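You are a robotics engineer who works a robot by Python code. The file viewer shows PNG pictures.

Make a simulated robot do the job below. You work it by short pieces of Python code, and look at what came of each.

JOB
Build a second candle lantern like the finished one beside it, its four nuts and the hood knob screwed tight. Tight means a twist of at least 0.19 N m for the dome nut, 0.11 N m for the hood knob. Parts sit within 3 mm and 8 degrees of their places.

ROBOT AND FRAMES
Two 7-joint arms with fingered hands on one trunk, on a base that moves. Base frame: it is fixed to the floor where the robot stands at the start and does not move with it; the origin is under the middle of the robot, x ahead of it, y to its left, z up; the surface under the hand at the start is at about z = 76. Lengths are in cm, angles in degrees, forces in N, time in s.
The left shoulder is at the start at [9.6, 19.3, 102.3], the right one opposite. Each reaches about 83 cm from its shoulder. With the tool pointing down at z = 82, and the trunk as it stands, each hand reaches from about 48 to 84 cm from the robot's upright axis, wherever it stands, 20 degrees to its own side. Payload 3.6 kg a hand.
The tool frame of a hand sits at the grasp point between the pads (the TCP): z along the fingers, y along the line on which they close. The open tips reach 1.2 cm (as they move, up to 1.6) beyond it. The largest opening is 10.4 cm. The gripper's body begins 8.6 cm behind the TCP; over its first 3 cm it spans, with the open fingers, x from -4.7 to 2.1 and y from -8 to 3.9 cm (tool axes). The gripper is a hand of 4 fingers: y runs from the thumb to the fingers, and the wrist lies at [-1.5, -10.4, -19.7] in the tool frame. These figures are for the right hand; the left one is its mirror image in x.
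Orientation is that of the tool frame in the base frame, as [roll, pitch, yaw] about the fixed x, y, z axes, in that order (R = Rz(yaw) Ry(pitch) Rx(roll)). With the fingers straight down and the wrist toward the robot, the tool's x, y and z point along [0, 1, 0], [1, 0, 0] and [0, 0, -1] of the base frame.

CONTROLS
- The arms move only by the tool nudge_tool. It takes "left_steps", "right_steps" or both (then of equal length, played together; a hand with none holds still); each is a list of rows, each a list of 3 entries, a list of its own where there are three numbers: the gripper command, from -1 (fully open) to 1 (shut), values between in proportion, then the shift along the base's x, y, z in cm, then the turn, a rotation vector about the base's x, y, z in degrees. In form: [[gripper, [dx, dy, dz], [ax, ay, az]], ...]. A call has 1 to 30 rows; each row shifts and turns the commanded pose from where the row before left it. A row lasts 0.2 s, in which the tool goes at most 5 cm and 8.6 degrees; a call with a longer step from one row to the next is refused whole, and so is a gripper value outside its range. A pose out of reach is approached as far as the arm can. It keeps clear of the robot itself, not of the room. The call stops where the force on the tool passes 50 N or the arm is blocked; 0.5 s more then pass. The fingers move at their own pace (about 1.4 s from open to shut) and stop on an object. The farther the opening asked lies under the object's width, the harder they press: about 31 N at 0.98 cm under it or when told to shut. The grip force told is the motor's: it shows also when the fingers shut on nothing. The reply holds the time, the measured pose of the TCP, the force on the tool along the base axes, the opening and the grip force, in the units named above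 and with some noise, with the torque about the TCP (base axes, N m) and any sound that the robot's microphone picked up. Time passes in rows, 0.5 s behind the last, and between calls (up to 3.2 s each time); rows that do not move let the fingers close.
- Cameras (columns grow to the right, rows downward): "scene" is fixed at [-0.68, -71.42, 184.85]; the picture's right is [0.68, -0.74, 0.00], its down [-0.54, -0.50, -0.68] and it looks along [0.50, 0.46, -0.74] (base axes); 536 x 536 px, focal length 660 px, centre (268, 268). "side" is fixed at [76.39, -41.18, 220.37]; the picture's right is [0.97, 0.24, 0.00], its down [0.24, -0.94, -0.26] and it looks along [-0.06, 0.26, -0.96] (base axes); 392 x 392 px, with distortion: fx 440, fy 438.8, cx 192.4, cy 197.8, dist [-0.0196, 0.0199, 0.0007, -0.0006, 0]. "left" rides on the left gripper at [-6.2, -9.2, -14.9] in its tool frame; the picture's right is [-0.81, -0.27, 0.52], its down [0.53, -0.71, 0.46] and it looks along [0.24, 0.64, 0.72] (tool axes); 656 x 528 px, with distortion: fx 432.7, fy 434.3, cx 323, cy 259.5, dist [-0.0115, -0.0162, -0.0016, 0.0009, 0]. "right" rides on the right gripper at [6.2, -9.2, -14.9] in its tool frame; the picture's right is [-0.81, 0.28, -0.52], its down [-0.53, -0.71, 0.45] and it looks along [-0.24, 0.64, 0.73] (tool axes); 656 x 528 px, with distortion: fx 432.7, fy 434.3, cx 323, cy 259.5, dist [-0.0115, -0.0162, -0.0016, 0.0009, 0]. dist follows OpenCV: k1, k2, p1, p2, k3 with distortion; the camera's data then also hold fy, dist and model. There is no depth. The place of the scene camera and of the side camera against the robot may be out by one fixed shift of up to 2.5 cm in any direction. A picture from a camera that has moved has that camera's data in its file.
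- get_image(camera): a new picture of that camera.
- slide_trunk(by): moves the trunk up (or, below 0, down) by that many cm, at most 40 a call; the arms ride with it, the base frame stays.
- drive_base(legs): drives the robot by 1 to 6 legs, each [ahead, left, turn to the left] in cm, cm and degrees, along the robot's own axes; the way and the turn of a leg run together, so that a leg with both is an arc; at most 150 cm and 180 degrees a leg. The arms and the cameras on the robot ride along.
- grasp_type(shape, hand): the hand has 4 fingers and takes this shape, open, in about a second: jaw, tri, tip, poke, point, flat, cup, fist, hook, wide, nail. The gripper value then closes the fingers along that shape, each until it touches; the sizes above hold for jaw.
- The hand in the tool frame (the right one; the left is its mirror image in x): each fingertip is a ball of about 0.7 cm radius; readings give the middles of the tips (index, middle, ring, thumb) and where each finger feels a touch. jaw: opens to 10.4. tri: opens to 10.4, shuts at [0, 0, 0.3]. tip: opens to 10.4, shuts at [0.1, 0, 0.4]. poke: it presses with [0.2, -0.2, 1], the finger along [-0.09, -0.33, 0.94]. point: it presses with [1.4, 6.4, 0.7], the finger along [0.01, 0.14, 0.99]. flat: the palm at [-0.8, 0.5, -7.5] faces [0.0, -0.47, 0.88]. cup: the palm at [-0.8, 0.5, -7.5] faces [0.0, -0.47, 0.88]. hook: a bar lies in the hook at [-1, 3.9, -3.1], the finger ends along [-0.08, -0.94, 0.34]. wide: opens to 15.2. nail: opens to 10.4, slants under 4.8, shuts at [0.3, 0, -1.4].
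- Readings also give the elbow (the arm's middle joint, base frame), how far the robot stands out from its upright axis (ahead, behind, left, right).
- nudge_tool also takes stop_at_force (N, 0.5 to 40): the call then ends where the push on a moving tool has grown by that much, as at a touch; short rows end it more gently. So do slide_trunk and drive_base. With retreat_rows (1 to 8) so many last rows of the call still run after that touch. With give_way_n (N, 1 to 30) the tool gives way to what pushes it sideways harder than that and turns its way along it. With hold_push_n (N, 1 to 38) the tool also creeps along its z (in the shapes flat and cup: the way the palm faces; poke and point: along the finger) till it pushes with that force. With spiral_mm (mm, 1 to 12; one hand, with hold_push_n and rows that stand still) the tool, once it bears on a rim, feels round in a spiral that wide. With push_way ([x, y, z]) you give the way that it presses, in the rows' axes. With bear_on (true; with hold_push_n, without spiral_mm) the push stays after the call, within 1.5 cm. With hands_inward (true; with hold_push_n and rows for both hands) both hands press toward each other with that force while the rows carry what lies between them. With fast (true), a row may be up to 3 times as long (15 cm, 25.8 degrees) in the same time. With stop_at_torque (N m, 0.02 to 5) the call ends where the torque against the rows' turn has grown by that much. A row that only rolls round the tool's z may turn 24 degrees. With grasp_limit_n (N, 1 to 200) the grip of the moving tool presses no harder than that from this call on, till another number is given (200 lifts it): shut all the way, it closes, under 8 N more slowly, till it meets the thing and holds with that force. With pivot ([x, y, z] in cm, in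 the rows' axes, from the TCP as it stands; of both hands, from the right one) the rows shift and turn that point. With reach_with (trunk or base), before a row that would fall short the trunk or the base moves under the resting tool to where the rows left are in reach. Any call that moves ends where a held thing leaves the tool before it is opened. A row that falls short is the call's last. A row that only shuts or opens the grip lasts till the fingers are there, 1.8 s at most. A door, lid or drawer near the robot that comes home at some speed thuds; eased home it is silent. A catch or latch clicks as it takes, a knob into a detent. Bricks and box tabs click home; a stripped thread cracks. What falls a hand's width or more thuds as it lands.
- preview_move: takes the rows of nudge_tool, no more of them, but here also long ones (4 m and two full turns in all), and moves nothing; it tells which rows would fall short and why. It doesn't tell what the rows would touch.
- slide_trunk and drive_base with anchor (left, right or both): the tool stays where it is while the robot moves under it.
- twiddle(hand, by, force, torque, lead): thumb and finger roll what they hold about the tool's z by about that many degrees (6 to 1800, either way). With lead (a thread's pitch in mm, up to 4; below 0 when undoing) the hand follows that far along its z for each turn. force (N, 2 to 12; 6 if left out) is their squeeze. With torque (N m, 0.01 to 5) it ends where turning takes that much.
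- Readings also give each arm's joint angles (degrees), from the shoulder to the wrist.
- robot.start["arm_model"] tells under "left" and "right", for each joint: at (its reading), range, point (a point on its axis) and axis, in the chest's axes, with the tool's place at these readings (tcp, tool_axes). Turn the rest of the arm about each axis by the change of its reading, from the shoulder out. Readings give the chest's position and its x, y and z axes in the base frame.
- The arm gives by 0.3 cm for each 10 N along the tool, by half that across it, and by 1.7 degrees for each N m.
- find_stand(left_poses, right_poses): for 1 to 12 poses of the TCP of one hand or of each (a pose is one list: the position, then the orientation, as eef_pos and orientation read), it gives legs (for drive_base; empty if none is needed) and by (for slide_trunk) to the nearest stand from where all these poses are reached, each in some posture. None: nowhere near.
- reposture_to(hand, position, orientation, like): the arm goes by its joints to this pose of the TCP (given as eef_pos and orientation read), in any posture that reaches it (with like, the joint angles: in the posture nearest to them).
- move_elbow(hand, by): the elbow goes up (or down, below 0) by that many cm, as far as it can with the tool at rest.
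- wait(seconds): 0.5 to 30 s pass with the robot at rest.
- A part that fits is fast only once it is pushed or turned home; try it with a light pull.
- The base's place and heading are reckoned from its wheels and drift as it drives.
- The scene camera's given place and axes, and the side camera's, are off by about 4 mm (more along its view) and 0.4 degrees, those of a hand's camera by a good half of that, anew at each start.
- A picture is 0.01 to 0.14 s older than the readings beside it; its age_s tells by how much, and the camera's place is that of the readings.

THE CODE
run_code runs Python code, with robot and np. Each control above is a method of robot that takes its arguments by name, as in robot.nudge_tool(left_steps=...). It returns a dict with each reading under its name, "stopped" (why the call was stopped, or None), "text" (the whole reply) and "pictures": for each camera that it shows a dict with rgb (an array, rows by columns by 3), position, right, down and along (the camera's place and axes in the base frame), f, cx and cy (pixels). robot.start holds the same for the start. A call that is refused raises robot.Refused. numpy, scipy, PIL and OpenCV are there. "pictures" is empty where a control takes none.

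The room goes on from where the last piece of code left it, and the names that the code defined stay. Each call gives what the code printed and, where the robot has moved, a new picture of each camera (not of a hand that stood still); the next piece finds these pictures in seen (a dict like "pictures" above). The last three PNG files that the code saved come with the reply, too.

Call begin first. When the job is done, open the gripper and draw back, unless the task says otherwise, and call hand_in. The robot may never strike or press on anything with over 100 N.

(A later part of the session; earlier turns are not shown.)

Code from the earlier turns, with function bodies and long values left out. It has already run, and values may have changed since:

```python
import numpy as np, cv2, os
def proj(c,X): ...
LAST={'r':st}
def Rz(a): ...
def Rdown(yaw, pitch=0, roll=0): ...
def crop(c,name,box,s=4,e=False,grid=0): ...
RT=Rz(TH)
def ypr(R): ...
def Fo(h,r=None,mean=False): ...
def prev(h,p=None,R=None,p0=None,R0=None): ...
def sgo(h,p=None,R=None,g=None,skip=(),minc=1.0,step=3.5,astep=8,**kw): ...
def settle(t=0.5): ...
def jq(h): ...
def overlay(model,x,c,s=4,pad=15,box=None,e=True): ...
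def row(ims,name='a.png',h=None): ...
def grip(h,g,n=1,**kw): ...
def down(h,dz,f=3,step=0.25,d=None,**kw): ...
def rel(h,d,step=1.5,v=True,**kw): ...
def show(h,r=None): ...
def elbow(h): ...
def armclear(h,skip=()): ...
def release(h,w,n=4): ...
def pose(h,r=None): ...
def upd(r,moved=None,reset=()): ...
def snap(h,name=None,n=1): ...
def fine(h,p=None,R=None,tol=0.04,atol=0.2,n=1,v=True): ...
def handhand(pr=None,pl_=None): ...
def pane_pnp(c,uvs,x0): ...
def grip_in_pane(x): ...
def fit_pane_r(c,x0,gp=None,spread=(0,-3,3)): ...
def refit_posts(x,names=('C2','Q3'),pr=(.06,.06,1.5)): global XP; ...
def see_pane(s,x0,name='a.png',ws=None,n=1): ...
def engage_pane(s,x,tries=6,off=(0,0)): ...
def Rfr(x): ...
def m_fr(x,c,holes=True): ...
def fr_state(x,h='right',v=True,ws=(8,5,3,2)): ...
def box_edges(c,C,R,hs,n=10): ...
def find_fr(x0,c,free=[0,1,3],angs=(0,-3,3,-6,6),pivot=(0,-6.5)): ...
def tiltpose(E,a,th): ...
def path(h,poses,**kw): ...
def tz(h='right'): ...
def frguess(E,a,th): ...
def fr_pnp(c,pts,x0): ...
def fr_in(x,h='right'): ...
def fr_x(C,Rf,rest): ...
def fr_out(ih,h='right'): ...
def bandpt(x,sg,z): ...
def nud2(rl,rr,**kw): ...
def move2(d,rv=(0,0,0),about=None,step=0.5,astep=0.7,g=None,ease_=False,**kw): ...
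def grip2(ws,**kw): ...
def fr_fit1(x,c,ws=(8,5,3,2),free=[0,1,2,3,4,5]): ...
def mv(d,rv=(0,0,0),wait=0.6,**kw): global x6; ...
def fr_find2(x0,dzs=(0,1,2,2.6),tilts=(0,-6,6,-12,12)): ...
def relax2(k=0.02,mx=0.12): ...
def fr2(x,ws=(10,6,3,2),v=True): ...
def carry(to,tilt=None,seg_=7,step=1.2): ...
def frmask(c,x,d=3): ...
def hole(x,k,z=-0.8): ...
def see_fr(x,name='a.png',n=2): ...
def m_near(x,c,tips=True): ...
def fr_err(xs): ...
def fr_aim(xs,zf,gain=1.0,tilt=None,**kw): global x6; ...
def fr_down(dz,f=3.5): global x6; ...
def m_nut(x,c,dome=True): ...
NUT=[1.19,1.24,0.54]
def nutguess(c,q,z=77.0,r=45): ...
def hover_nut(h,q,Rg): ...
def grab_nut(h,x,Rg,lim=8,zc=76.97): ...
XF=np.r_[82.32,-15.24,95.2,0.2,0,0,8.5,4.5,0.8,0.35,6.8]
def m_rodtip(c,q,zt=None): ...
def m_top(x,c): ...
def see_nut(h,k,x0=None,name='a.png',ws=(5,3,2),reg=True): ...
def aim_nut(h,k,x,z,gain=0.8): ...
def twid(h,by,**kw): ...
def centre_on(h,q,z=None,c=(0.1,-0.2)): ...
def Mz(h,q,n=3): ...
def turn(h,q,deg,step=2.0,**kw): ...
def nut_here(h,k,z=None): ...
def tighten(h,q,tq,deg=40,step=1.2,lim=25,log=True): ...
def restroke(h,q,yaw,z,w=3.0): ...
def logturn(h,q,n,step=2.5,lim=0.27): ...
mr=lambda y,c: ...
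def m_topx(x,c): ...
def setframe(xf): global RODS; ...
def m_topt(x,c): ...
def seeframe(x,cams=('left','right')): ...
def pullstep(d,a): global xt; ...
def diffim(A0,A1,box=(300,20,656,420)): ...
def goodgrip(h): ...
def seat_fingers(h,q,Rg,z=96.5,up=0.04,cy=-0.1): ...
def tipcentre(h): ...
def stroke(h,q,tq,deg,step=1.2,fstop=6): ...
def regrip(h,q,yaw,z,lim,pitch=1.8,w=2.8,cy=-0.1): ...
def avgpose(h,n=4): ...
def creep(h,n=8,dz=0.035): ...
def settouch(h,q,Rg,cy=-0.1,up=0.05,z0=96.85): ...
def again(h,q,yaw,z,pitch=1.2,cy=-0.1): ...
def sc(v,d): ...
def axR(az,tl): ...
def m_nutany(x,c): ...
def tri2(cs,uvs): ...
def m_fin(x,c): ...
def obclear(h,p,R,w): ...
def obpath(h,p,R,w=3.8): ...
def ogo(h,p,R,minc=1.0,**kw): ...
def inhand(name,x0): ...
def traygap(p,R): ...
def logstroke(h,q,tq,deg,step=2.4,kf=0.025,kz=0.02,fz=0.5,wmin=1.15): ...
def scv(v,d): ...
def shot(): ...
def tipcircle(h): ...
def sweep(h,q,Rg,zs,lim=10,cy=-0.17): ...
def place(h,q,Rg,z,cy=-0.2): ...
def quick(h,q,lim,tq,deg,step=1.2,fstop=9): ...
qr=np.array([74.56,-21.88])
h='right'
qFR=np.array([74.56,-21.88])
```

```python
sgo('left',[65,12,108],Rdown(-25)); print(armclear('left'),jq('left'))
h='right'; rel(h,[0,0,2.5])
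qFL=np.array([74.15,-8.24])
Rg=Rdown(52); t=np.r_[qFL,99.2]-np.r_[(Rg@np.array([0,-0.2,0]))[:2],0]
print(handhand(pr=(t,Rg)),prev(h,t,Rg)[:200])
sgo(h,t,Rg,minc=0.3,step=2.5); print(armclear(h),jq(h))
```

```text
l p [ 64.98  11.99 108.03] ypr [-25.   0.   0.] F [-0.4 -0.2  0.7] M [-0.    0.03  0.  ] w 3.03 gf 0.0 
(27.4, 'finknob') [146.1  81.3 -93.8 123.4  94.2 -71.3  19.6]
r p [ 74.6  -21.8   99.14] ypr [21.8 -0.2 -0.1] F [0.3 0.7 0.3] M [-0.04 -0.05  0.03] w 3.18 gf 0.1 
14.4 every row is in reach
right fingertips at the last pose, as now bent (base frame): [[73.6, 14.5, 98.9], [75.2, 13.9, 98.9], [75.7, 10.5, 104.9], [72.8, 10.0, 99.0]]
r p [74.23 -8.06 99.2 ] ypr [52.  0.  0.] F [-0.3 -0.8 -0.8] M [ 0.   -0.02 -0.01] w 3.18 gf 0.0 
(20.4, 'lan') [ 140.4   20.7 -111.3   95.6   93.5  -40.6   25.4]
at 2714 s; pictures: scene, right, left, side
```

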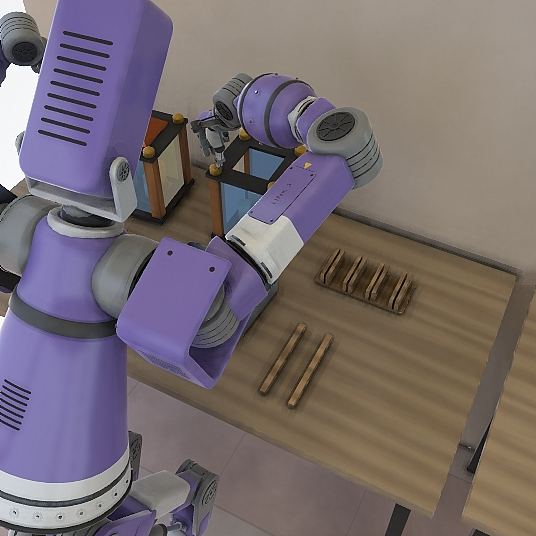

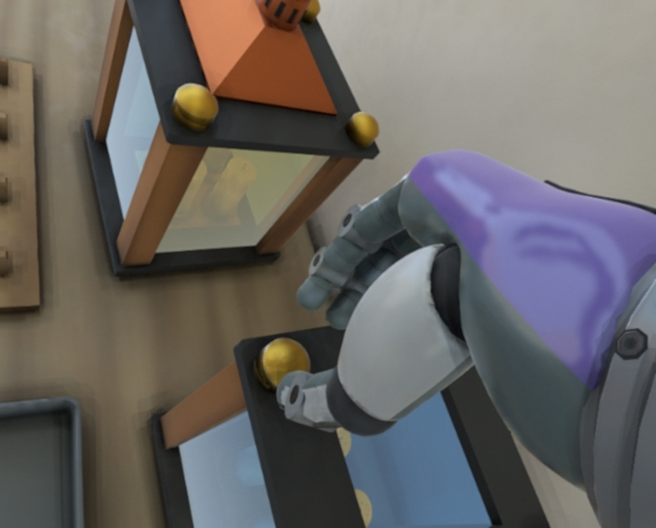

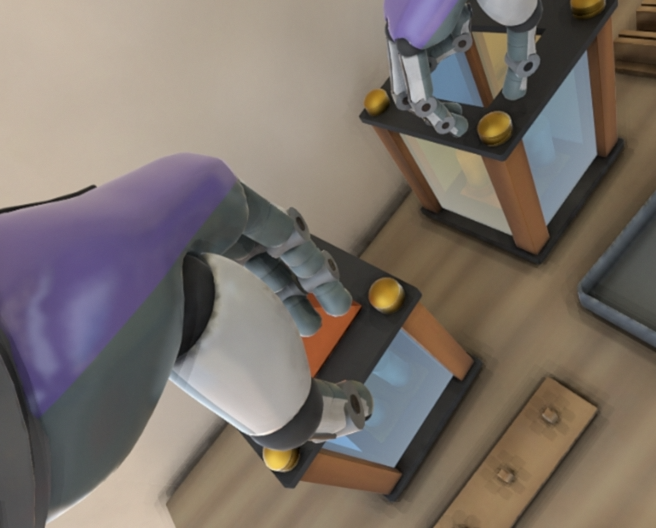

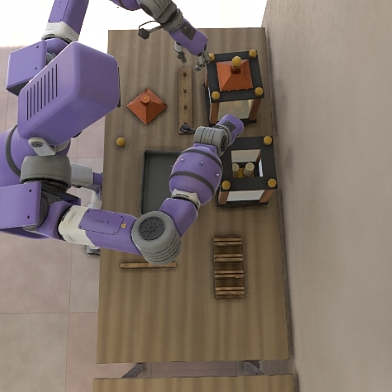

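```python
h='right'; qFL=np.array([74.2,-8.26])
down(h,2.0,f=3,step=0.4)
place(h,qFL,Rdown(52),96.76,cy=-0.15); show(h)
r=grip(h,1.0,grasp_limit_n=8); show(h); print(tipcircle(h),tipcentre(h),r['right_fingertips'])
```

```text
r p [74.22 -8.06 97.21] ypr [52.1 -0.   0.1] F [ 0.5 -0.1  0.7] M [ 0.02 -0.01  0.03] w 3.18 gf 0.0 
r p [74.3  -8.11 96.77] ypr [52.  -0.1  0. ] F [-0.5 -0.7  0.5] M [-0.01 -0.03 -0.01] w 3.18 gf 0.1 
r p [74.3  -8.08 96.78] ypr [52.  -0.1  0.1] F [0.4 0.  0.2] M [ 0.01 -0.01  0.01] w 1.73 gf 5.6 touch [[0.6, 0.82, 0.41], [-0.59, 0.66, 0.18], None, [0.12, -1.63, 0.24]]
(array([ 0.08, -0.32]), np.float64(1.8290342652608576)) (array([ 0.08, -0.32]), array([74.04, -8.29])) [[0.9, 1.31, 0.42], [-0.93, 1.2, 0.42], [-2.48, -0.66, -5.73], [-0.04, -2.15, 0.24]]
at 2718 s; pictures: scene, right, side
```

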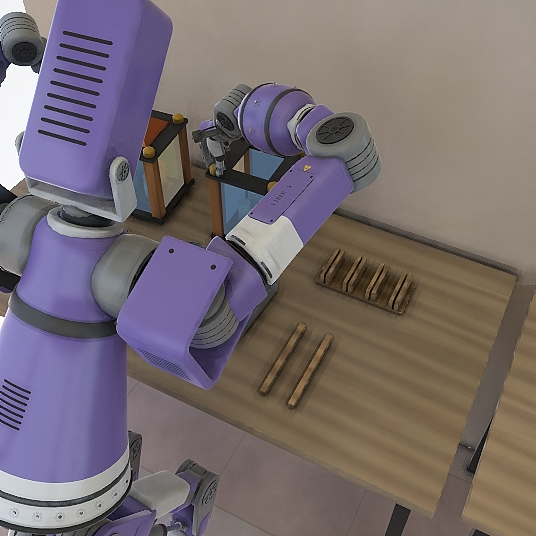

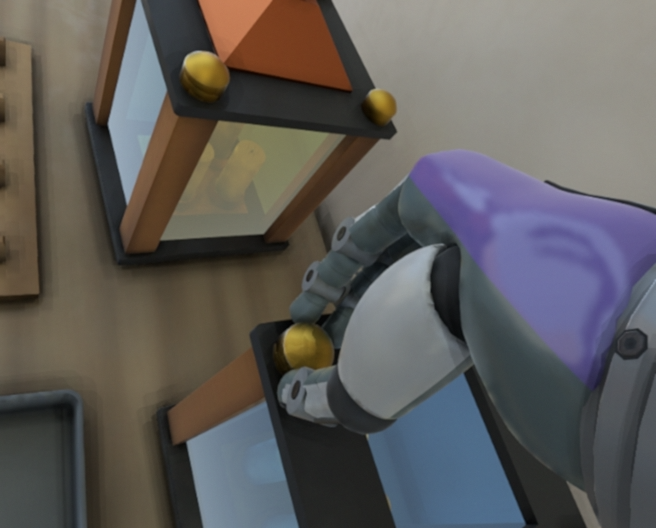

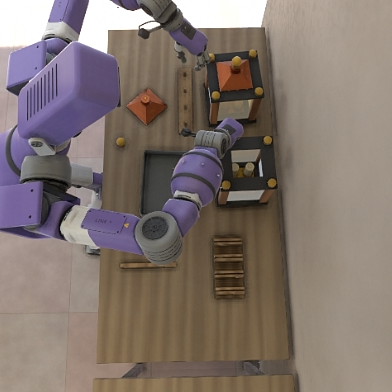

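```python
h='right'; release(h,2.9,3); qFL=np.array([74.08,-8.29])
place(h,qFL,Rdown(52),96.73,cy=-0.2); show(h)
quick(h,qFL,21,0.26,33)
```

```text
r p [74.3  -8.08 96.78] ypr [52.  -0.1  0.1] F [-0.2 -0.1 -0.3] M [-0.02 -0.01 -0.04] w 2.94 gf 0.1 
r p [74.18 -8.14 96.73] ypr [52.  -0.1  0. ] F [0.3 0.6 0.3] M [-0.   -0.01 -0.01] w 2.93 gf 0.2 
r p [74.16 -8.14 96.72] ypr [52.1 -0.1  0.1] F [0.6 0.2 0.2] M [0.01 0.01 0.04] w 1.42 gf 14.6 touch [[0.55, 0.83, 0.35], [-0.57, 0.84, 0.23], None, [-0.02, -1.42, 0.26]]
   >> stopped in row 23 (right hand): the force on the tool changed by as much as was asked; 
r0 1.68 c [ 0.02 -0.23] turned -27.1 m0 0.04 ms [0.04] MEAN 0.04 r 1.29
r p [74.3  -8.68 96.62] ypr [25.   0.6 -0.6] F [ -5.1 -11.6   0.1] M [-0.15  0.02  0.09] w 0.62 gf 21.3 
[[0.77, 1.16, 0.39], [-0.98, -0.56, -0.26], [0.0, -1.27, 0.16]]
r p [74.3  -8.71 96.59] ypr [25.1  0.5 -0.6] F [ 0.1 -0.1  0.1] M [ 0.01 -0.03 -0.01] w 2.69 gf 0.0
at 2733 s; pictures: scene, right, side
```

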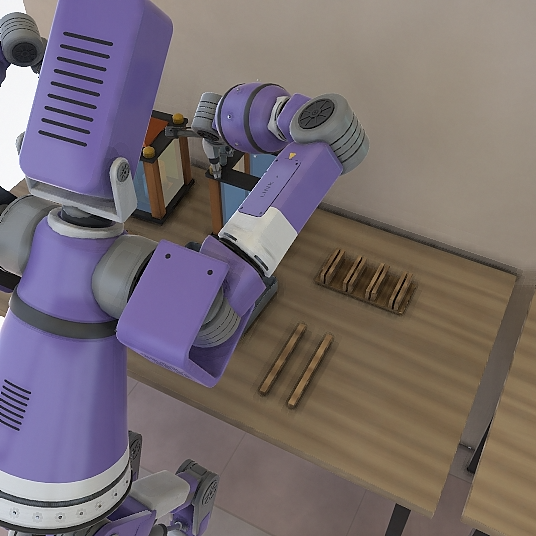

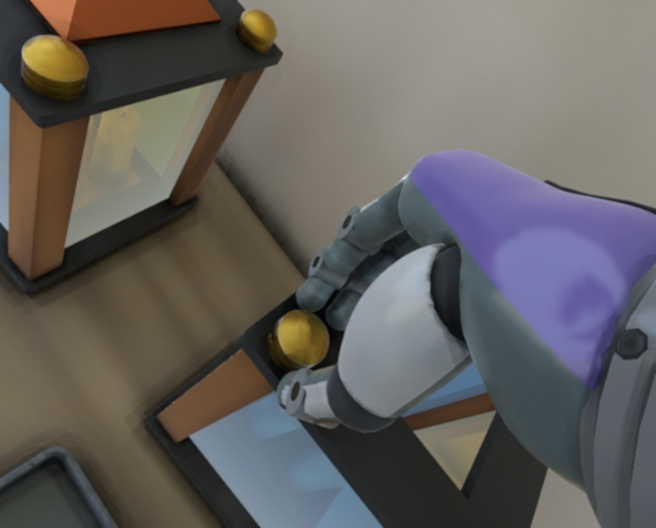

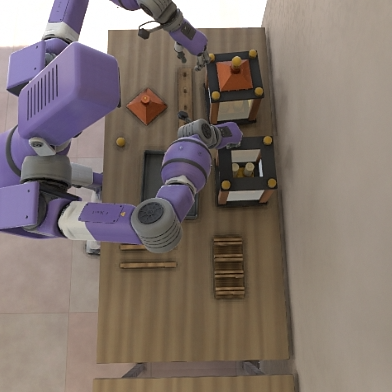

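```python
h='right'; rel(h,[0,0,0.8])
x=seeframe(XF.copy())
print(NUT)
a=snap('left','U3',2); b=snap('right','U2',2)
ims=[]
for c in (a,b):
    uv=proj(c,np.array([74.1,-8.3,96.3]))[0]; ims.append(overlay(m_topt,x,c,5,box=[int(uv[0]-60),int(uv[1]-60),int(uv[0]+60),int(uv[1]+60)]))
row(ims,'a.png')
```

```text
r p [74.35 -8.66 97.37] ypr [25.1  0.5 -0.5] F [ 0.3  0.  -0.7] M [ 0.01 -0.01  0.01] w 2.69 gf 0.0 
   frame [ 81.15 -14.87  95.23   0.94   0.48   0.46   8.5    4.5    0.8    0.35   6.8 ]
[1.19, 1.24, 0.54]
at 2733 s; pictures: scene, right, side, a.png
```

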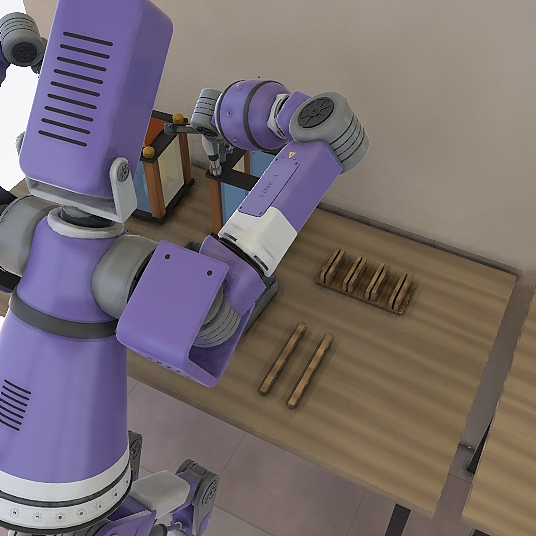

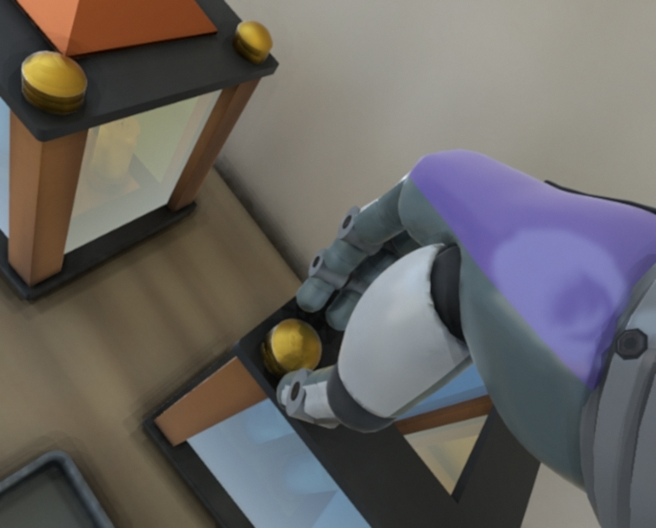

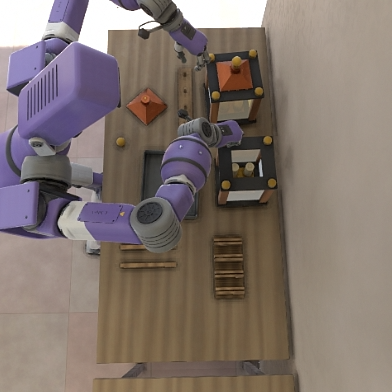

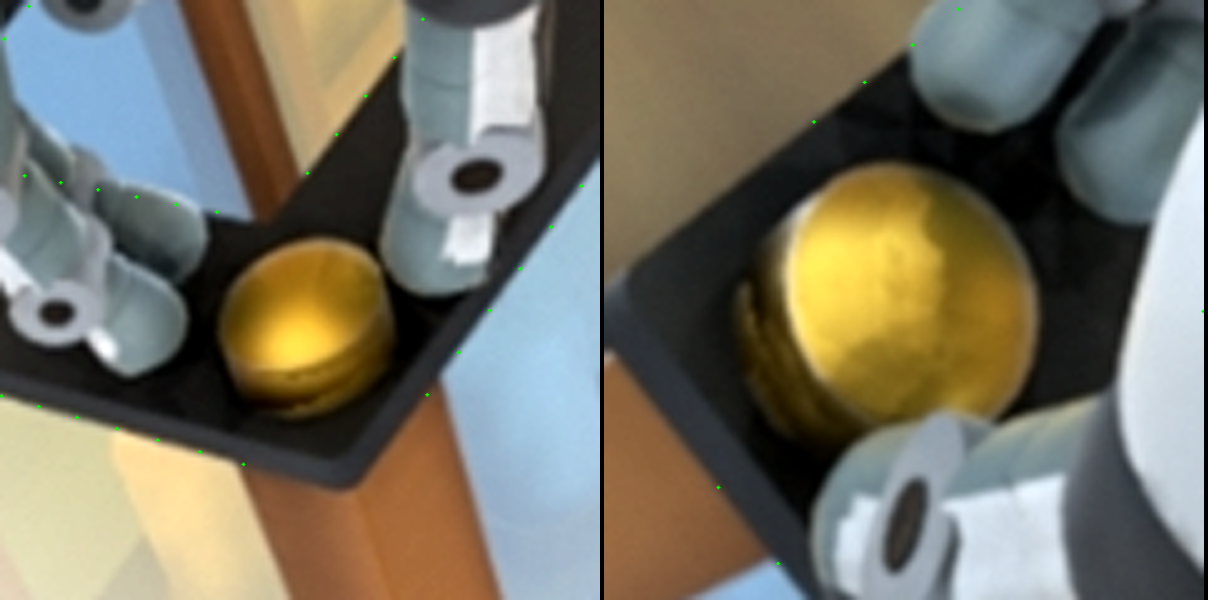

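```python
def staged(h,q,lim,tq,parts=(16,5,5,5),step=1.8,fstop=8,rmin=1.58):
    grip(h,1.0,grasp_limit_n=min(lim,14)); r=grip(h,1.0,grasp_limit_n=lim); show(h); c_,rr=tipcircle(h)
    T=r.get(h+'_touch') or [None]*4; print('  r0',rr.round(2),'c',c_.round(2))
    if not all(T[i] is not None and T[i][2]<0.8 for i in(0,1,3)) or rr<1.55: print('bad grip',rr); release(h,2.9); return 0
    y0=ypr(pose(h)[1])[0]; q=0.5*(q+tipcentre(h)[1]); m=(RT.T@np.array(r[h+'_moment']))[2]; best=0
    for deg in parts:
        p,R=pose(h); C=np.r_[q,p[2]]; n=max(1,int(round(deg/step))); s=deg/n
        r=path(h,[(C+Rz(-s*i)@(p-C),Rz(-s*i)@R) for i in range(1,n+1)],stop_at_force=fstop)
        M=RT.T@np.array(r[h+'_moment']); F=Fo(h,r); d=(pose(h)[0]-np.r_[q,0])/100; m=M[2]+d[0]*F[1]-d[1]*F[0]; c_,rr=tipcircle(h); T=r.get(h+'_touch') or [None]*4
        print('  turned',(ypr(pose(h)[1])[0]-y0).round(1),'m',m.round(3),'Ftool',(pose(h)[1].T@F).round(1),'z',pose(h)[0][2].round(2),'w',r[h+'_gripper_width'],'gf',r[h+'_finger_force'],'r',rr.round(2),'c',c_.round(2),[r[h+'_fingertips'][j] for j in(0,1,3)],[T[j] and T[j][2] for j in(0,1,3)])
        if r['stopped'] or rr<rmin or np.linalg.norm(F)>8 or any(T[j] is None for j in(0,1,3)): break
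        best=max(best,m)
        if m>tq:
            print('  held',round(Mz(h,q,2),3)); break
    release(h,2.9,3); return best
h='right'; qFL=np.array([74.08,-8.27])
rel(h,[0,0,0.4],v=False)
Rg=Rdown(52); fine(h,np.r_[qFL,97.9]-np.r_[(Rg@np.array([0,-0.2,0]))[:2],0],Rg); release(h,3.0,2)
place(h,qFL,Rg,96.79,cy=-0.2); show(h)
staged(h,qFL,20,0.24)
```

```text
r p [74.2  -8.09 97.88] ypr [52.  0.  0.] F [ 0.1 -0.   0.8] M [ 0.02 -0.01  0.01] w 2.69 gf 0.2 
r p [74.2  -8.09 97.88] ypr [52.  0.  0.] F [0.1 0.1 0.2] M [-0.    0.02  0.02] w 2.81 gf 0.1 
r p [74.21 -8.09 96.79] ypr [52.  0.  0.] F [-0.7 -0.5  0.6] M [-0.01 -0.04  0.02] w 2.81 gf 0.0 
r p [74.2  -8.08 96.78] ypr [52.   0.   0.1] F [-0.9 -0.2  0.1] M [-0.02  0.04 -0.01] w 1.44 gf 17.5 touch [[0.74, 0.86, 0.28], [-0.75, 0.83, 0.33], None, [-0.03, -1.35, 0.29]]
  r0 1.66 c [-0.06 -0.2 ]
  turned -15.9 m 0.089 Ftool [ 3.4 -2.5 -0.8] z 96.78 w 1.25 gf 20.3 r 1.65 c [-0.11 -0.23] [[1.0, 0.99, 0.39], [-0.98, 1.17, 0.27], [-0.31, -1.87, 0.32]] [0.34, 0.52, 0.19]
  turned -20.9 m 0.122 Ftool [ 0.9 -1.  -0.6] z 96.77 w 1.25 gf 20.0 r 1.49 c [-0.04 -0.18] [[1.0, 0.88, 0.45], [-1.0, 0.95, 0.19], [-0.05, -1.67, 0.18]] [0.32, 0.89, 0.11]
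r p [74.32 -8.13 96.78] ypr [31.  0. -0.] F [-0.1 -0.1  0.2] M [ 0.    0.   -0.01] w 2.78 gf 0.0
at 2747 s; pictures: scene, right, side
```

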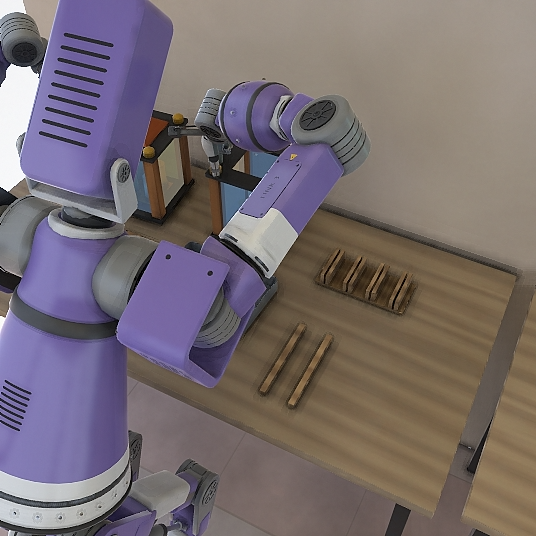

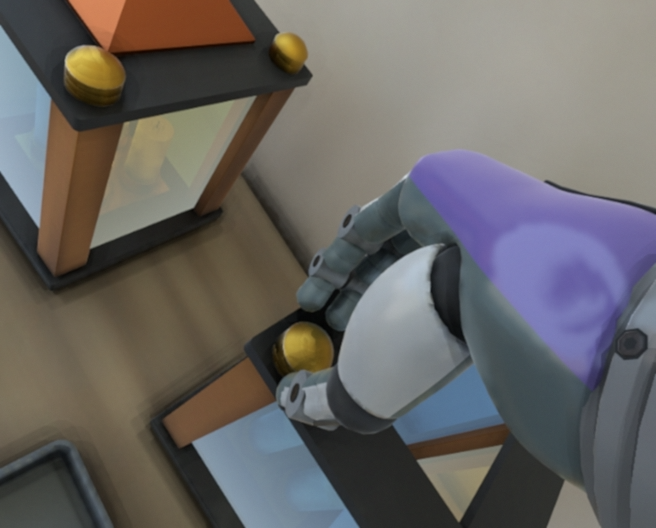

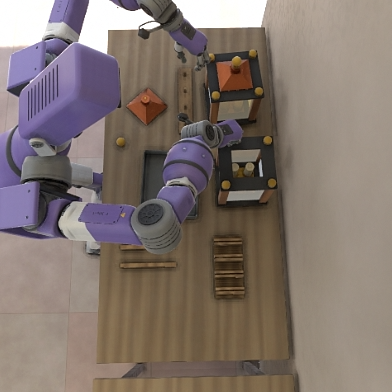

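```python
h='right'; rel(h,[0,0,2.0],v=False)
for i in range(6):
    r=rel(h,[0,0,0.3*(-1)**i],v=False); r=LAST['r']; print(r['right_gripper_width'],[r['right_fingertips'][j] for j in (0,1,3)])
print(r['text'])
```

```text
2.79 [[0.79, 2.09, 0.42], [-0.91, 2.18, 0.36], [0.06, -2.32, 0.27]]
2.79 [[0.79, 2.09, 0.42], [-0.91, 2.18, 0.36], [0.06, -2.32, 0.27]]
2.79 [[0.79, 2.09, 0.42], [-0.91, 2.18, 0.36], [0.06, -2.32, 0.27]]
2.79 [[0.79, 2.09, 0.42], [-0.91, 2.18, 0.36], [0.06, -2.32, 0.27]]
2.79 [[0.79, 2.09, 0.42], [-0.91, 2.18, 0.36], [0.06, -2.32, 0.27]]
2.79 [[0.79, 2.09, 0.42], [-0.91, 2.18, 0.36], [0.06, -2.32, 0.27]]
time_s: 2751.1
left_eef_pos: [59.26, 28.88, 107.95]
left_orientation: [179.9, 0.0, 80.6]
left_contact_force: [0.2, -0.9, 0.0]
left_moment: [0.0, -0.01, 0.01]
left_gripper_width: 3.03
left_finger_force: 0.0
left_shape: tri
left_fingertips: [[-0.89, 2.18, 0.4], [0.97, 2.18, 0.25], [2.49, -0.67, -5.65], [-0.09, -2.26, 0.3]]
left_joint angles: [148.4, 81.1, -95.3, 123.2, 94.8, -71.6, 19.5]
left_elbow: [24.06, 42.71, 118.31]
right_eef_pos: [73.91, 12.18, 98.83]
right_orientation: [179.9, 0.2, 136.3]
right_contact_force: [-0.4, 0.6, -0.9]
right_moment: [-0.02, 0.0, -0.03]
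right_gripper_width: 2.79
right_finger_force: 0.1
right_shape: tri
right_fingertips: [[0.79, 2.09, 0.42], [-0.91, 2.18, 0.36], [-2.49, -0.73, -5.54], [0.06, -2.32, 0.27]]
right_joint angles: [145.1, 16.7, -114.9, 100.1, 78.0, -47.2, 61.9]
right_elbow: [64.82, -24.02, 127.34]
right joints allow a turn about the tool's z of: [110.0, -110.0]
trunk travel left (down, up): [-38.6, 15.1]
robot x, y, heading: [23.72, -8.6, 15.6]
stands out: [60.0, 26.3, 56.3, 32.3]
chest position: [29.02, -7.44, 116.06]
chest axes: [[0.838, 0.2359, -0.492], [-0.271, 0.9626, 0.0], [0.4736, 0.1333, 0.8706]]
at 2751 s; pictures: scene, right, side
```

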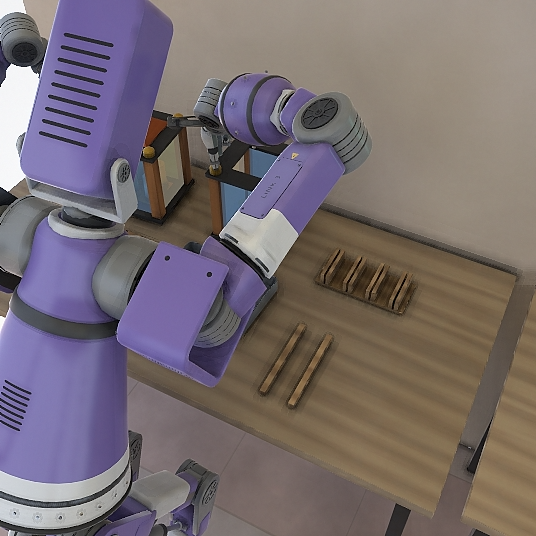

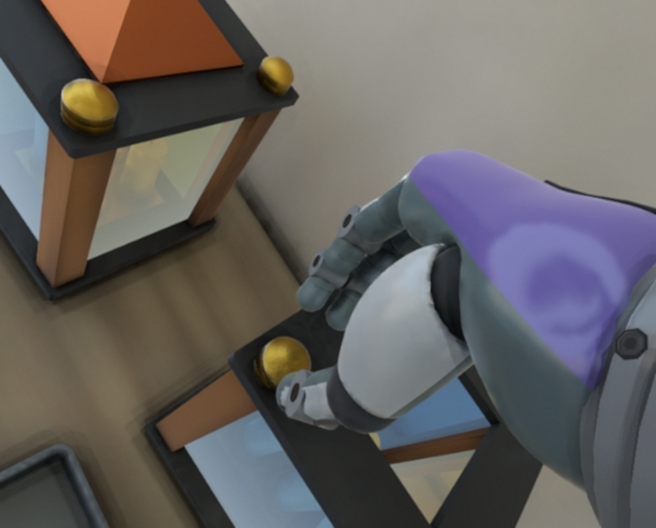

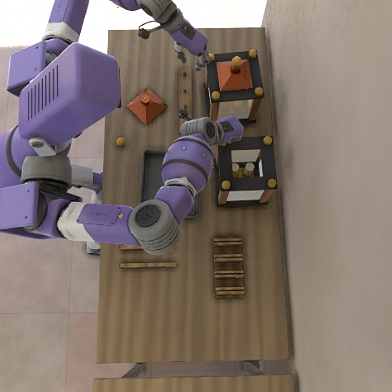

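```python
h='right'; qFL=np.array([74.08,-8.27]); Rg=Rdown(52)
fine(h,np.r_[qFL,97.9]-np.r_[(Rg@np.array([0,-0.2,0]))[:2],0],Rg,v=False)
place(h,qFL,Rg,96.73,cy=-0.2); show(h)
staged(h,qFL,21,0.24,parts=(14,5,4,4),rmin=1.42)
```

```text
r p [74.21 -8.11 96.73] ypr [52. -0.  0.] F [ 0.1 -0.5  0.2] M [-0.03 -0.    0.  ] w 2.79 gf 0.1 
r p [74.22 -8.1  96.68] ypr [52.  -0.1  0. ] F [-2.8  0.8 -0.2] M [-0.03 -0.   -0.04] w 1.3 gf 20.8 touch [[0.63, 0.91, 0.29], [-0.55, 0.93, 0.32], None, [-0.03, -1.46, 0.19]]
  r0 1.48 c [-0.09 -0.05]
bad grip 1.4807658987137096
r p [74.25 -8.11 96.68] ypr [52.  -0.1  0.1] F [-0.2 -0.1  0.1] M [-0.   -0.01  0.02] w 2.74 gf 0.1
at 2759 s; pictures: scene, right, side
```

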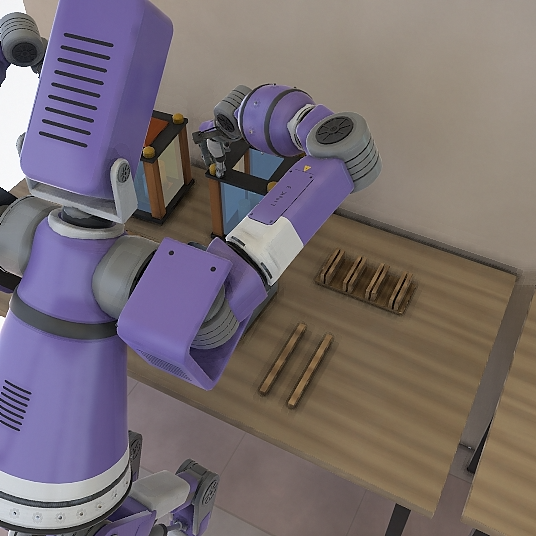

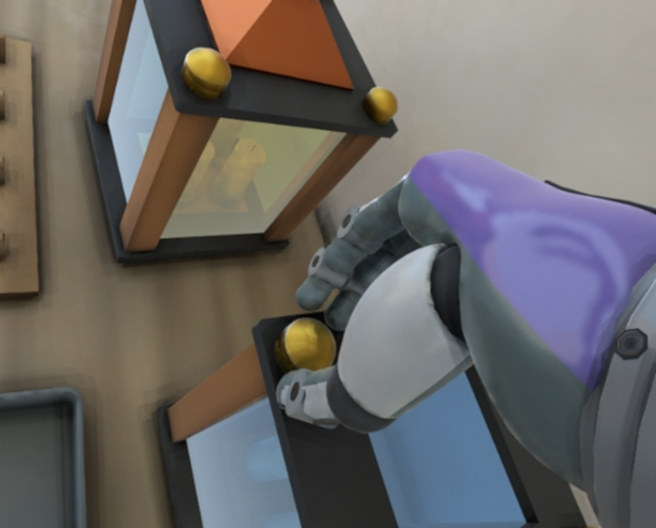

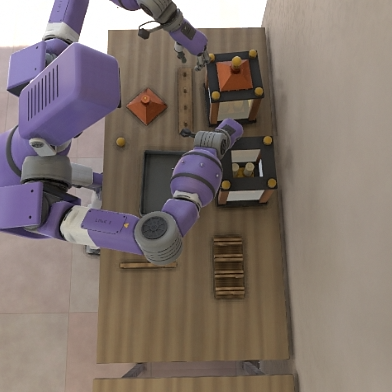

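```python
h='right'; place(h,qFL,Rdown(52),96.75,cy=-0.2); show(h)
ims=[];ims2=[]
for lim in (5,12,21):
    grip(h,1.0,grasp_limit_n=lim); r=settle(0.5); show(h); print('   ',tipcircle(h),[r['right_fingertips'][j] for j in (0,1,3)])
    a=snap('left','U3',2); b=snap('right','U2',2)
    uv=proj(a,np.array([74.1,-8.3,96.6]))[0]; ims.append(crop(a,None,[int(uv[0]-40),int(uv[1]-40),int(uv[0]+40),int(uv[1]+40)],6,True))
    ims2.append(crop(b,None,[260,280,360,420],5,True))
row(ims,'a.png'); row(ims2,'b.png'); release(h,2.9,3)
```

```text
r p [74.21 -8.13 96.75] ypr [52. -0. -0.] F [-0.   0.2 -0.4] M [0.03 0.01 0.02] w 2.74 gf 0.0 
r p [74.22 -8.14 96.74] ypr [52. -0.  0.] F [-2.1 -1.8  0.1] M [-0.   -0.01  0.02] w 1.67 gf 5.3 touch [[0.59, 1.08, 0.27], [-0.58, 0.97, 0.33], None, [-0.01, -1.3, 0.31]]
    (array([ 0.04, -0.07]), np.float64(1.816761392673142)) [[0.89, 1.53, 0.41], [-0.89, 1.49, 0.39], [0.02, -1.89, 0.31]]
r p [74.18 -8.18 96.75] ypr [52.  -0.1  0.1] F [-2.6 -2.   0.1] M [-0.    0.02 -0.02] w 1.62 gf 11.8 touch [[0.74, 0.98, 0.35], [-0.67, 0.85, 0.28], None, [0.05, -1.37, 0.26]]
    (array([ 0.05, -0.03]), np.float64(1.76640487988354)) [[0.89, 1.53, 0.41], [-0.99, 1.4, 0.44], [-0.03, -1.79, 0.34]]
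r p [74.16 -8.2  96.75] ypr [52.  -0.1  0. ] F [-2.5 -2.7 -0.3] M [-0.05  0.01 -0.04] w 1.47 gf 21.1 touch [[0.75, 1.03, 0.21], [-0.72, 1.01, 0.29], None, [0.0, -1.17, 0.27]]
    (array([ 0.14, -0.03]), np.float64(1.683932932970503)) [[1.05, 1.39, 0.41], [-0.92, 1.28, 0.4], [0.07, -1.71, 0.33]]
r p [74.17 -8.17 96.76] ypr [52.  -0.1  0.1] F [ 0.   0.2 -0.2] M [-0.    0.02  0.02] w 2.93 gf 0.0
at 2767 s; pictures: scene, side, a.png, b.png
```

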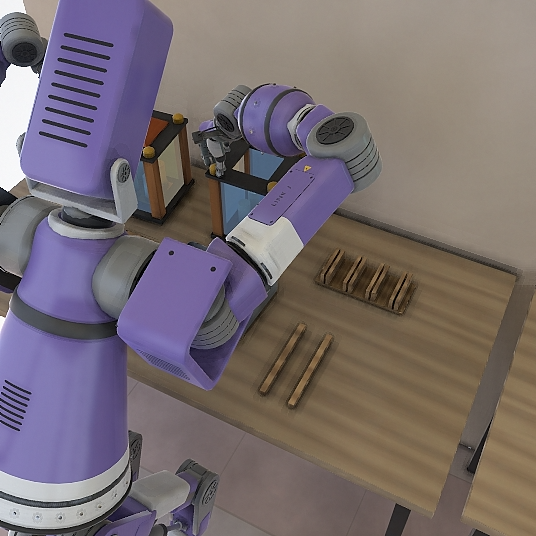

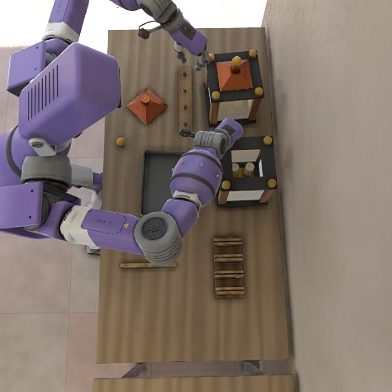

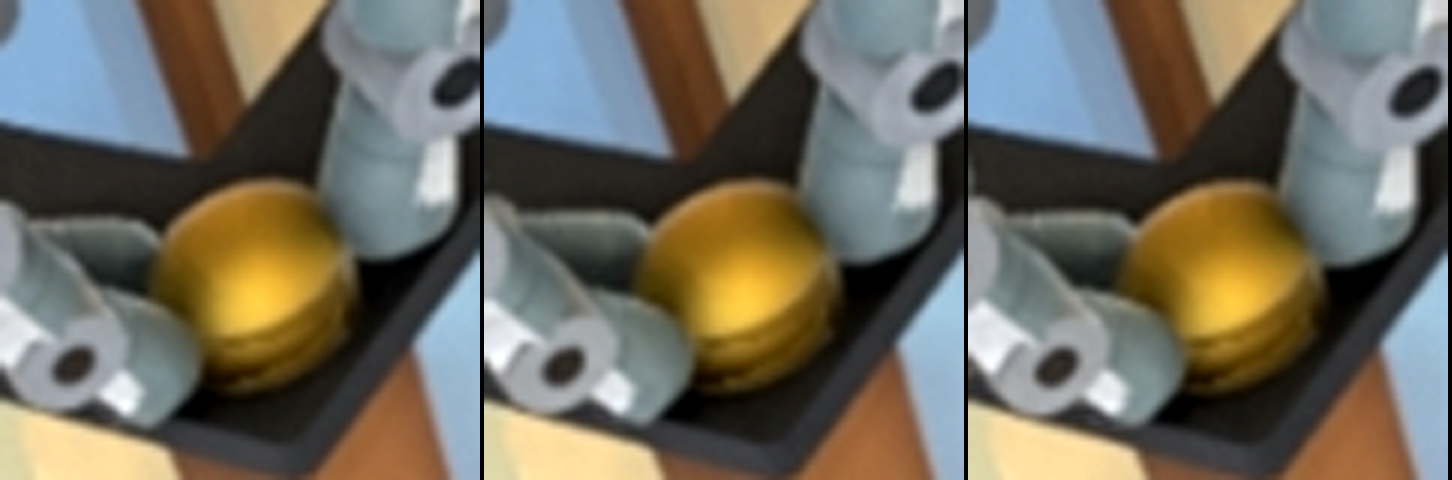

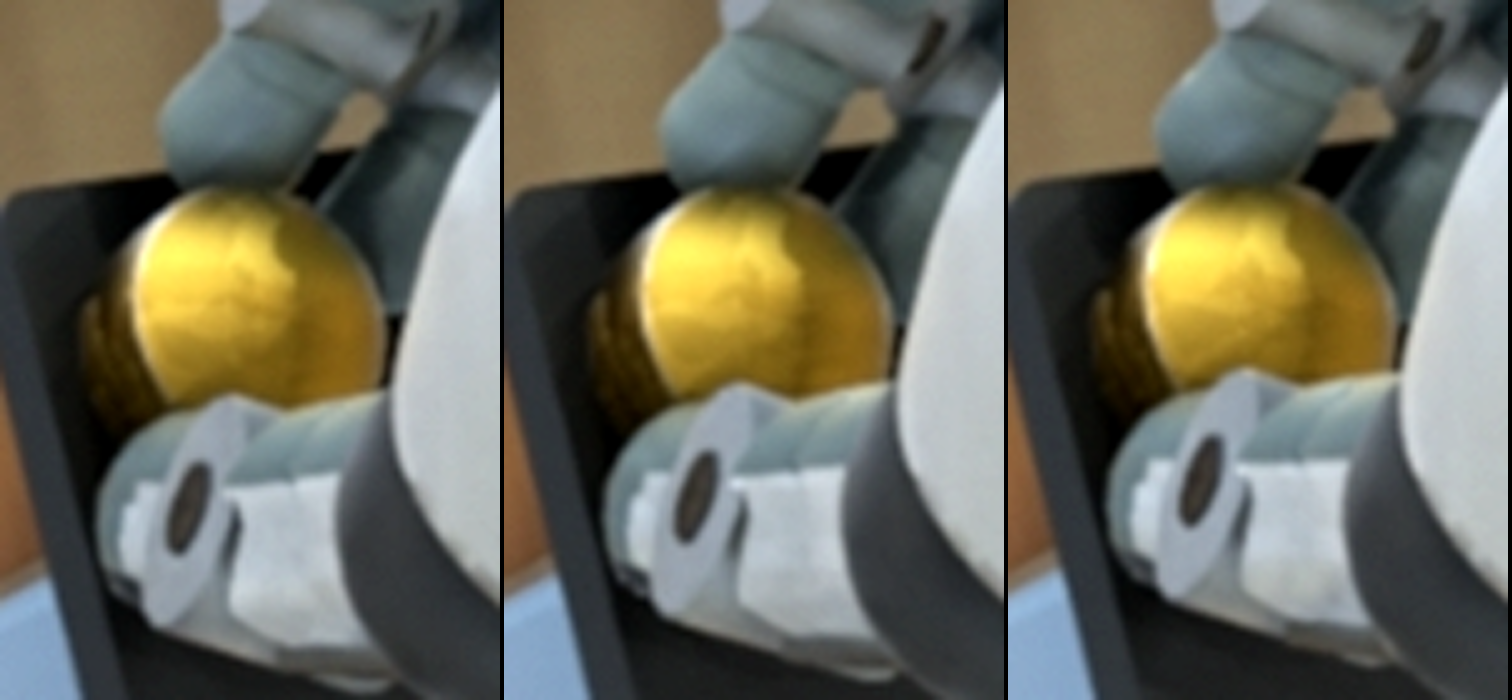

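```python
def staged(h,q,lim,tq,parts=(14,5,4,4),step=1.8,fstop=8,rmin=1.42,pre=(5,12)):
    for l in list(pre)+[lim]:
        grip(h,1.0,grasp_limit_n=l); r=settle(0.5)
    show(h); c_,rr=tipcircle(h)
    T=r.get(h+'_touch') or [None]*4; print('  r0',rr.round(2),'c',c_.round(2),'q',tipcentre(h)[1].round(2),[r[h+'_fingertips'][j] for j in(0,1,3)])
    if not all(T[i] is not None and T[i][2]<0.8 for i in(0,1,3)) or rr<1.52: print('bad grip',rr); release(h,2.9); return 0
    y0=ypr(pose(h)[1])[0]; q=0.5*(q+tipcentre(h)[1]); best=0
    for deg in parts:
        p,R=pose(h); C=np.r_[q,p[2]]; n=max(1,int(round(deg/step))); s=deg/n
        r=path(h,[(C+Rz(-s*i)@(p-C),Rz(-s*i)@R) for i in range(1,n+1)],stop_at_force=fstop)
        M=RT.T@np.array(r[h+'_moment']); F=Fo(h,r); d=(pose(h)[0]-np.r_[q,0])/100; m=M[2]+d[0]*F[1]-d[1]*F[0]; c_,rr=tipcircle(h); T=r.get(h+'_touch') or [None]*4
        print('  turned',(ypr(pose(h)[1])[0]-y0).round(1),'m',m.round(3),'Ftool',(pose(h)[1].T@F).round(1),'z',pose(h)[0][2].round(2),'w',r[h+'_gripper_width'],'gf',r[h+'_finger_force'],'r',rr.round(2),'c',c_.round(2),[r[h+'_fingertips'][j] for j in(0,1,3)],[T[j] and T[j][2] for j in(0,1,3)])
        if r['stopped'] or rr<rmin or np.linalg.norm(F)>8 or any(T[j] is None for j in(0,1,3)) or r[h+'_gripper_width']<1.05: break
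        best=max(best,m)
        if m>tq:
            print('  held',round(Mz(h,q,2),3)); break
    release(h,2.9,3); return best
h='right'; qFL=np.array([74.04,-8.2]); place(h,qFL,Rdown(52),96.75,cy=-0.15); show(h)
staged(h,qFL,21,0.24)
```

```text
r p [74.14 -8.08 96.76] ypr [52. -0.  0.] F [-0.2 -0.6 -0.4] M [-0.02  0.01 -0.02] w 2.93 gf 0.0 
r p [74.14 -8.08 96.76] ypr [52. -0.  0.] F [ 0.2 -1.7  0.1] M [-0.03 -0.01  0.  ] w 1.42 gf 17.2 touch [[0.75, 0.96, 0.33], [-0.78, 0.8, 0.32], None, [-0.09, -1.34, 0.31]]
  r0 1.76 c [ 0.13 -0.17] q [73.93 -8.14] [[1.03, 1.34, 0.33], [-0.97, 1.2, 0.39], [-0.1, -1.91, 0.33]]
  turned -13.9 m 0.075 Ftool [-2.6 -0.  -1.3] z 96.77 w 1.24 gf 21.1 r 1.68 c [-0.04 -0.16] [[1.11, 1.07, 0.43], [-0.86, 1.31, 0.34], [-0.3, -1.82, 0.13]] [0.32, 0.41, 0.27]
  turned -18.7 m 0.186 Ftool [-2.5  0.5 -0.3] z 96.76 w 1.25 gf 21.4 r 1.59 c [-0.13 -0.11] [[0.93, 1.08, 0.34], [-0.86, 1.31, 0.34], [-0.24, -1.7, 0.23]] [0.32, 0.47, 0.31]
   >> stopped in row 2 (right hand): the force on the tool changed by as much as was asked; 
  turned -21.8 m 0.066 Ftool [-1.   9.2 -3.3] z 97.09 w 0.67 gf 21.6 r 1.02 c [-0.01  0.5 ] [[0.9, 0.97, 0.34], [-0.98, 0.81, 0.33], [0.99, 0.28, -0.32]] [None, 0.78, None]
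r p [74.48 -7.74 97.19] ypr [30.2  1.1  0. ] F [-2.1 -1.3  1.5] M [-0.03  0.06  0.  ] w 2.89 gf 0.0 touch [None, None, None, [0.04, -1.96, 0.75]]
at 2781 s; pictures: scene, right, side
```

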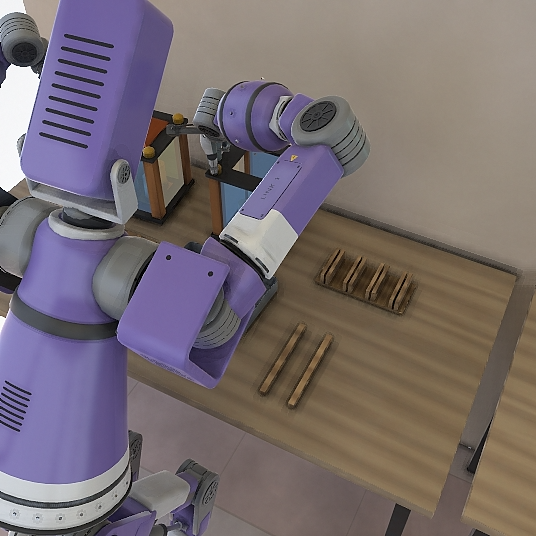

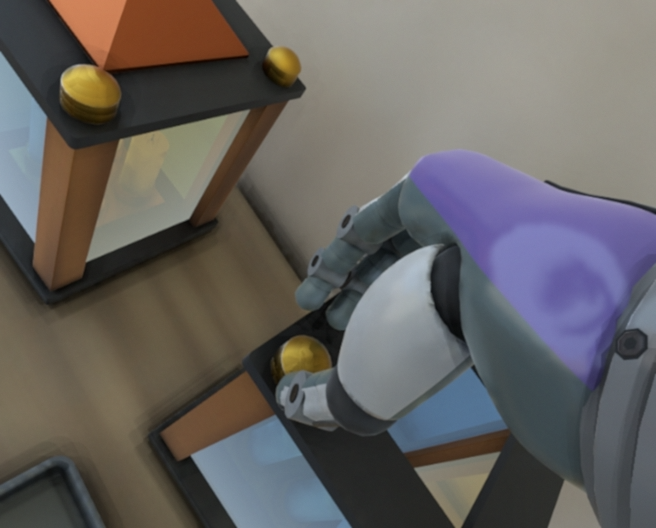

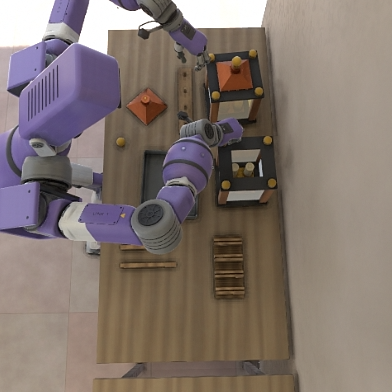

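```python
h='right'; rel(h,[0,0,1.0],v=False); qFL=np.array([74.0,-8.17])
Rg=Rdown(14,3); t=np.r_[qFL,98.2]-np.r_[(Rg@np.array([0,-0.15,0]))[:2],0]
print(prev(h,t,Rdown(-16,3))[:300],handhand(pr=(t,Rdown(-16,3))))
fine(h,t,Rg); release(h,2.9,2); print(jq(h))
rel(h,[0,0,-1.2],v=False); down(h,0.8,f=1.5,step=0.05); settle(0.5); show(h)
```

```text
every row is in reach
right fingertips at the last pose, as now bent (base frame): [[75.9, 12.8, 97.9], [75.9, 11.0, 97.9], [72.6, 9.5, 103.6], [71.5, 12.0, 97.7]] 6.1
r p [74.13 -8.11 98.19] ypr [13.9  3.   0. ] F [-0.1 -0.1 -0.6] M [-0.03 -0.   -0.03] w 2.78 gf 0.0 
r p [74.13 -8.11 98.19] ypr [13.9  3.   0. ] F [-0.3 -0.1  0.1] M [ 0.02 -0.03 -0.01] w 2.74 gf 0.0 
[ 146.    12.8 -116.3  103.4   68.2  -57.    88.1]
r p [74.15 -8.14 96.29] ypr [13.9  3.  -0. ] F [-1.1 -1.3 12.9] M [ 0.13 -0.14  0.01] w 2.84 gf 0.0 
r p [74.15 -8.14 96.29] ypr [13.9  3.  -0. ] F [-0.4 -0.5  7.8] M [ 0.22 -0.14  0.  ] w 2.85 gf 0.1 touch [[0.9, 2.32, 1.27], [-1.1, 1.95, 1.28], None, None]
at 2790 s; pictures: scene, right, side
```

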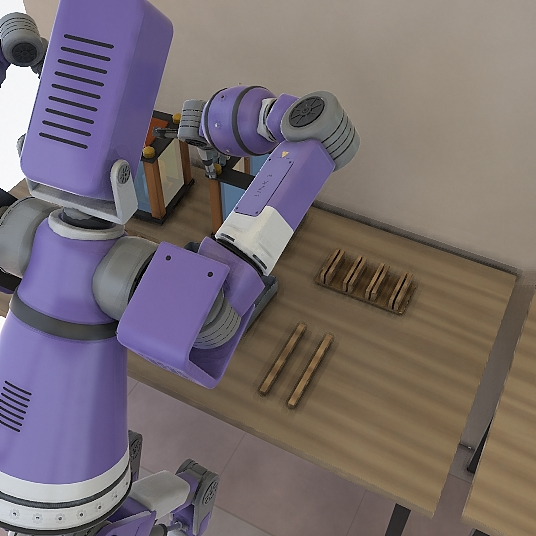

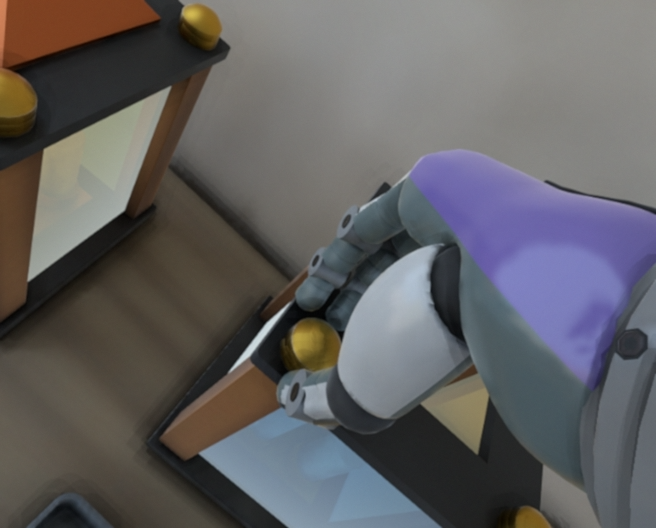

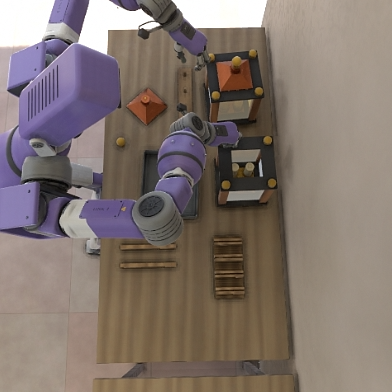

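```python
h='right'; rel(h,[0,0,0.3],v=False); r=upd(LAST['r'],reset=(h,)) if False else None
settle(0.5); show(h)
place(h,qFL,Rdown(14,3),96.5,cy=-0.15); show(h)
staged(h,qFL,21,0.24,parts=(14,5,4,4))
```

```text
r p [74.13 -8.14 96.58] ypr [13.9  3.1 -0. ] F [ 0.1 -0.   1.7] M [ 0.05 -0.08  0.01] w 2.77 gf 0.0 
r p [74.18 -8.13 96.52] ypr [14.   2.9 -0. ] F [-0.7 -0.5  0.9] M [ 0.01 -0.01  0.02] w 2.77 gf 0.0 
r p [74.01 -7.52 96.78] ypr [14.2  3.1  0.4] F [ 3.3 10.6  6.1] M [ 0.09 -0.07 -0.03] w 0.0 gf 21.1 touch [None, [-0.38, 0.73, 1.1], None, None]
  r0 1.45 c [-0.61 -0.47] q [73.72 -8.21] [[0.83, -0.3, 0.23], [-0.58, 0.98, 0.71], [0.78, -0.88, 0.22]]
bad grip 1.4484185493431443
r p [74.04 -7.5  96.83] ypr [14.2  3.2  0.5] F [-0.2 -0.2 -0. ] M [0.02 0.01 0.  ] w 2.91 gf 0.0
at 2800 s; pictures: scene, right, side
```

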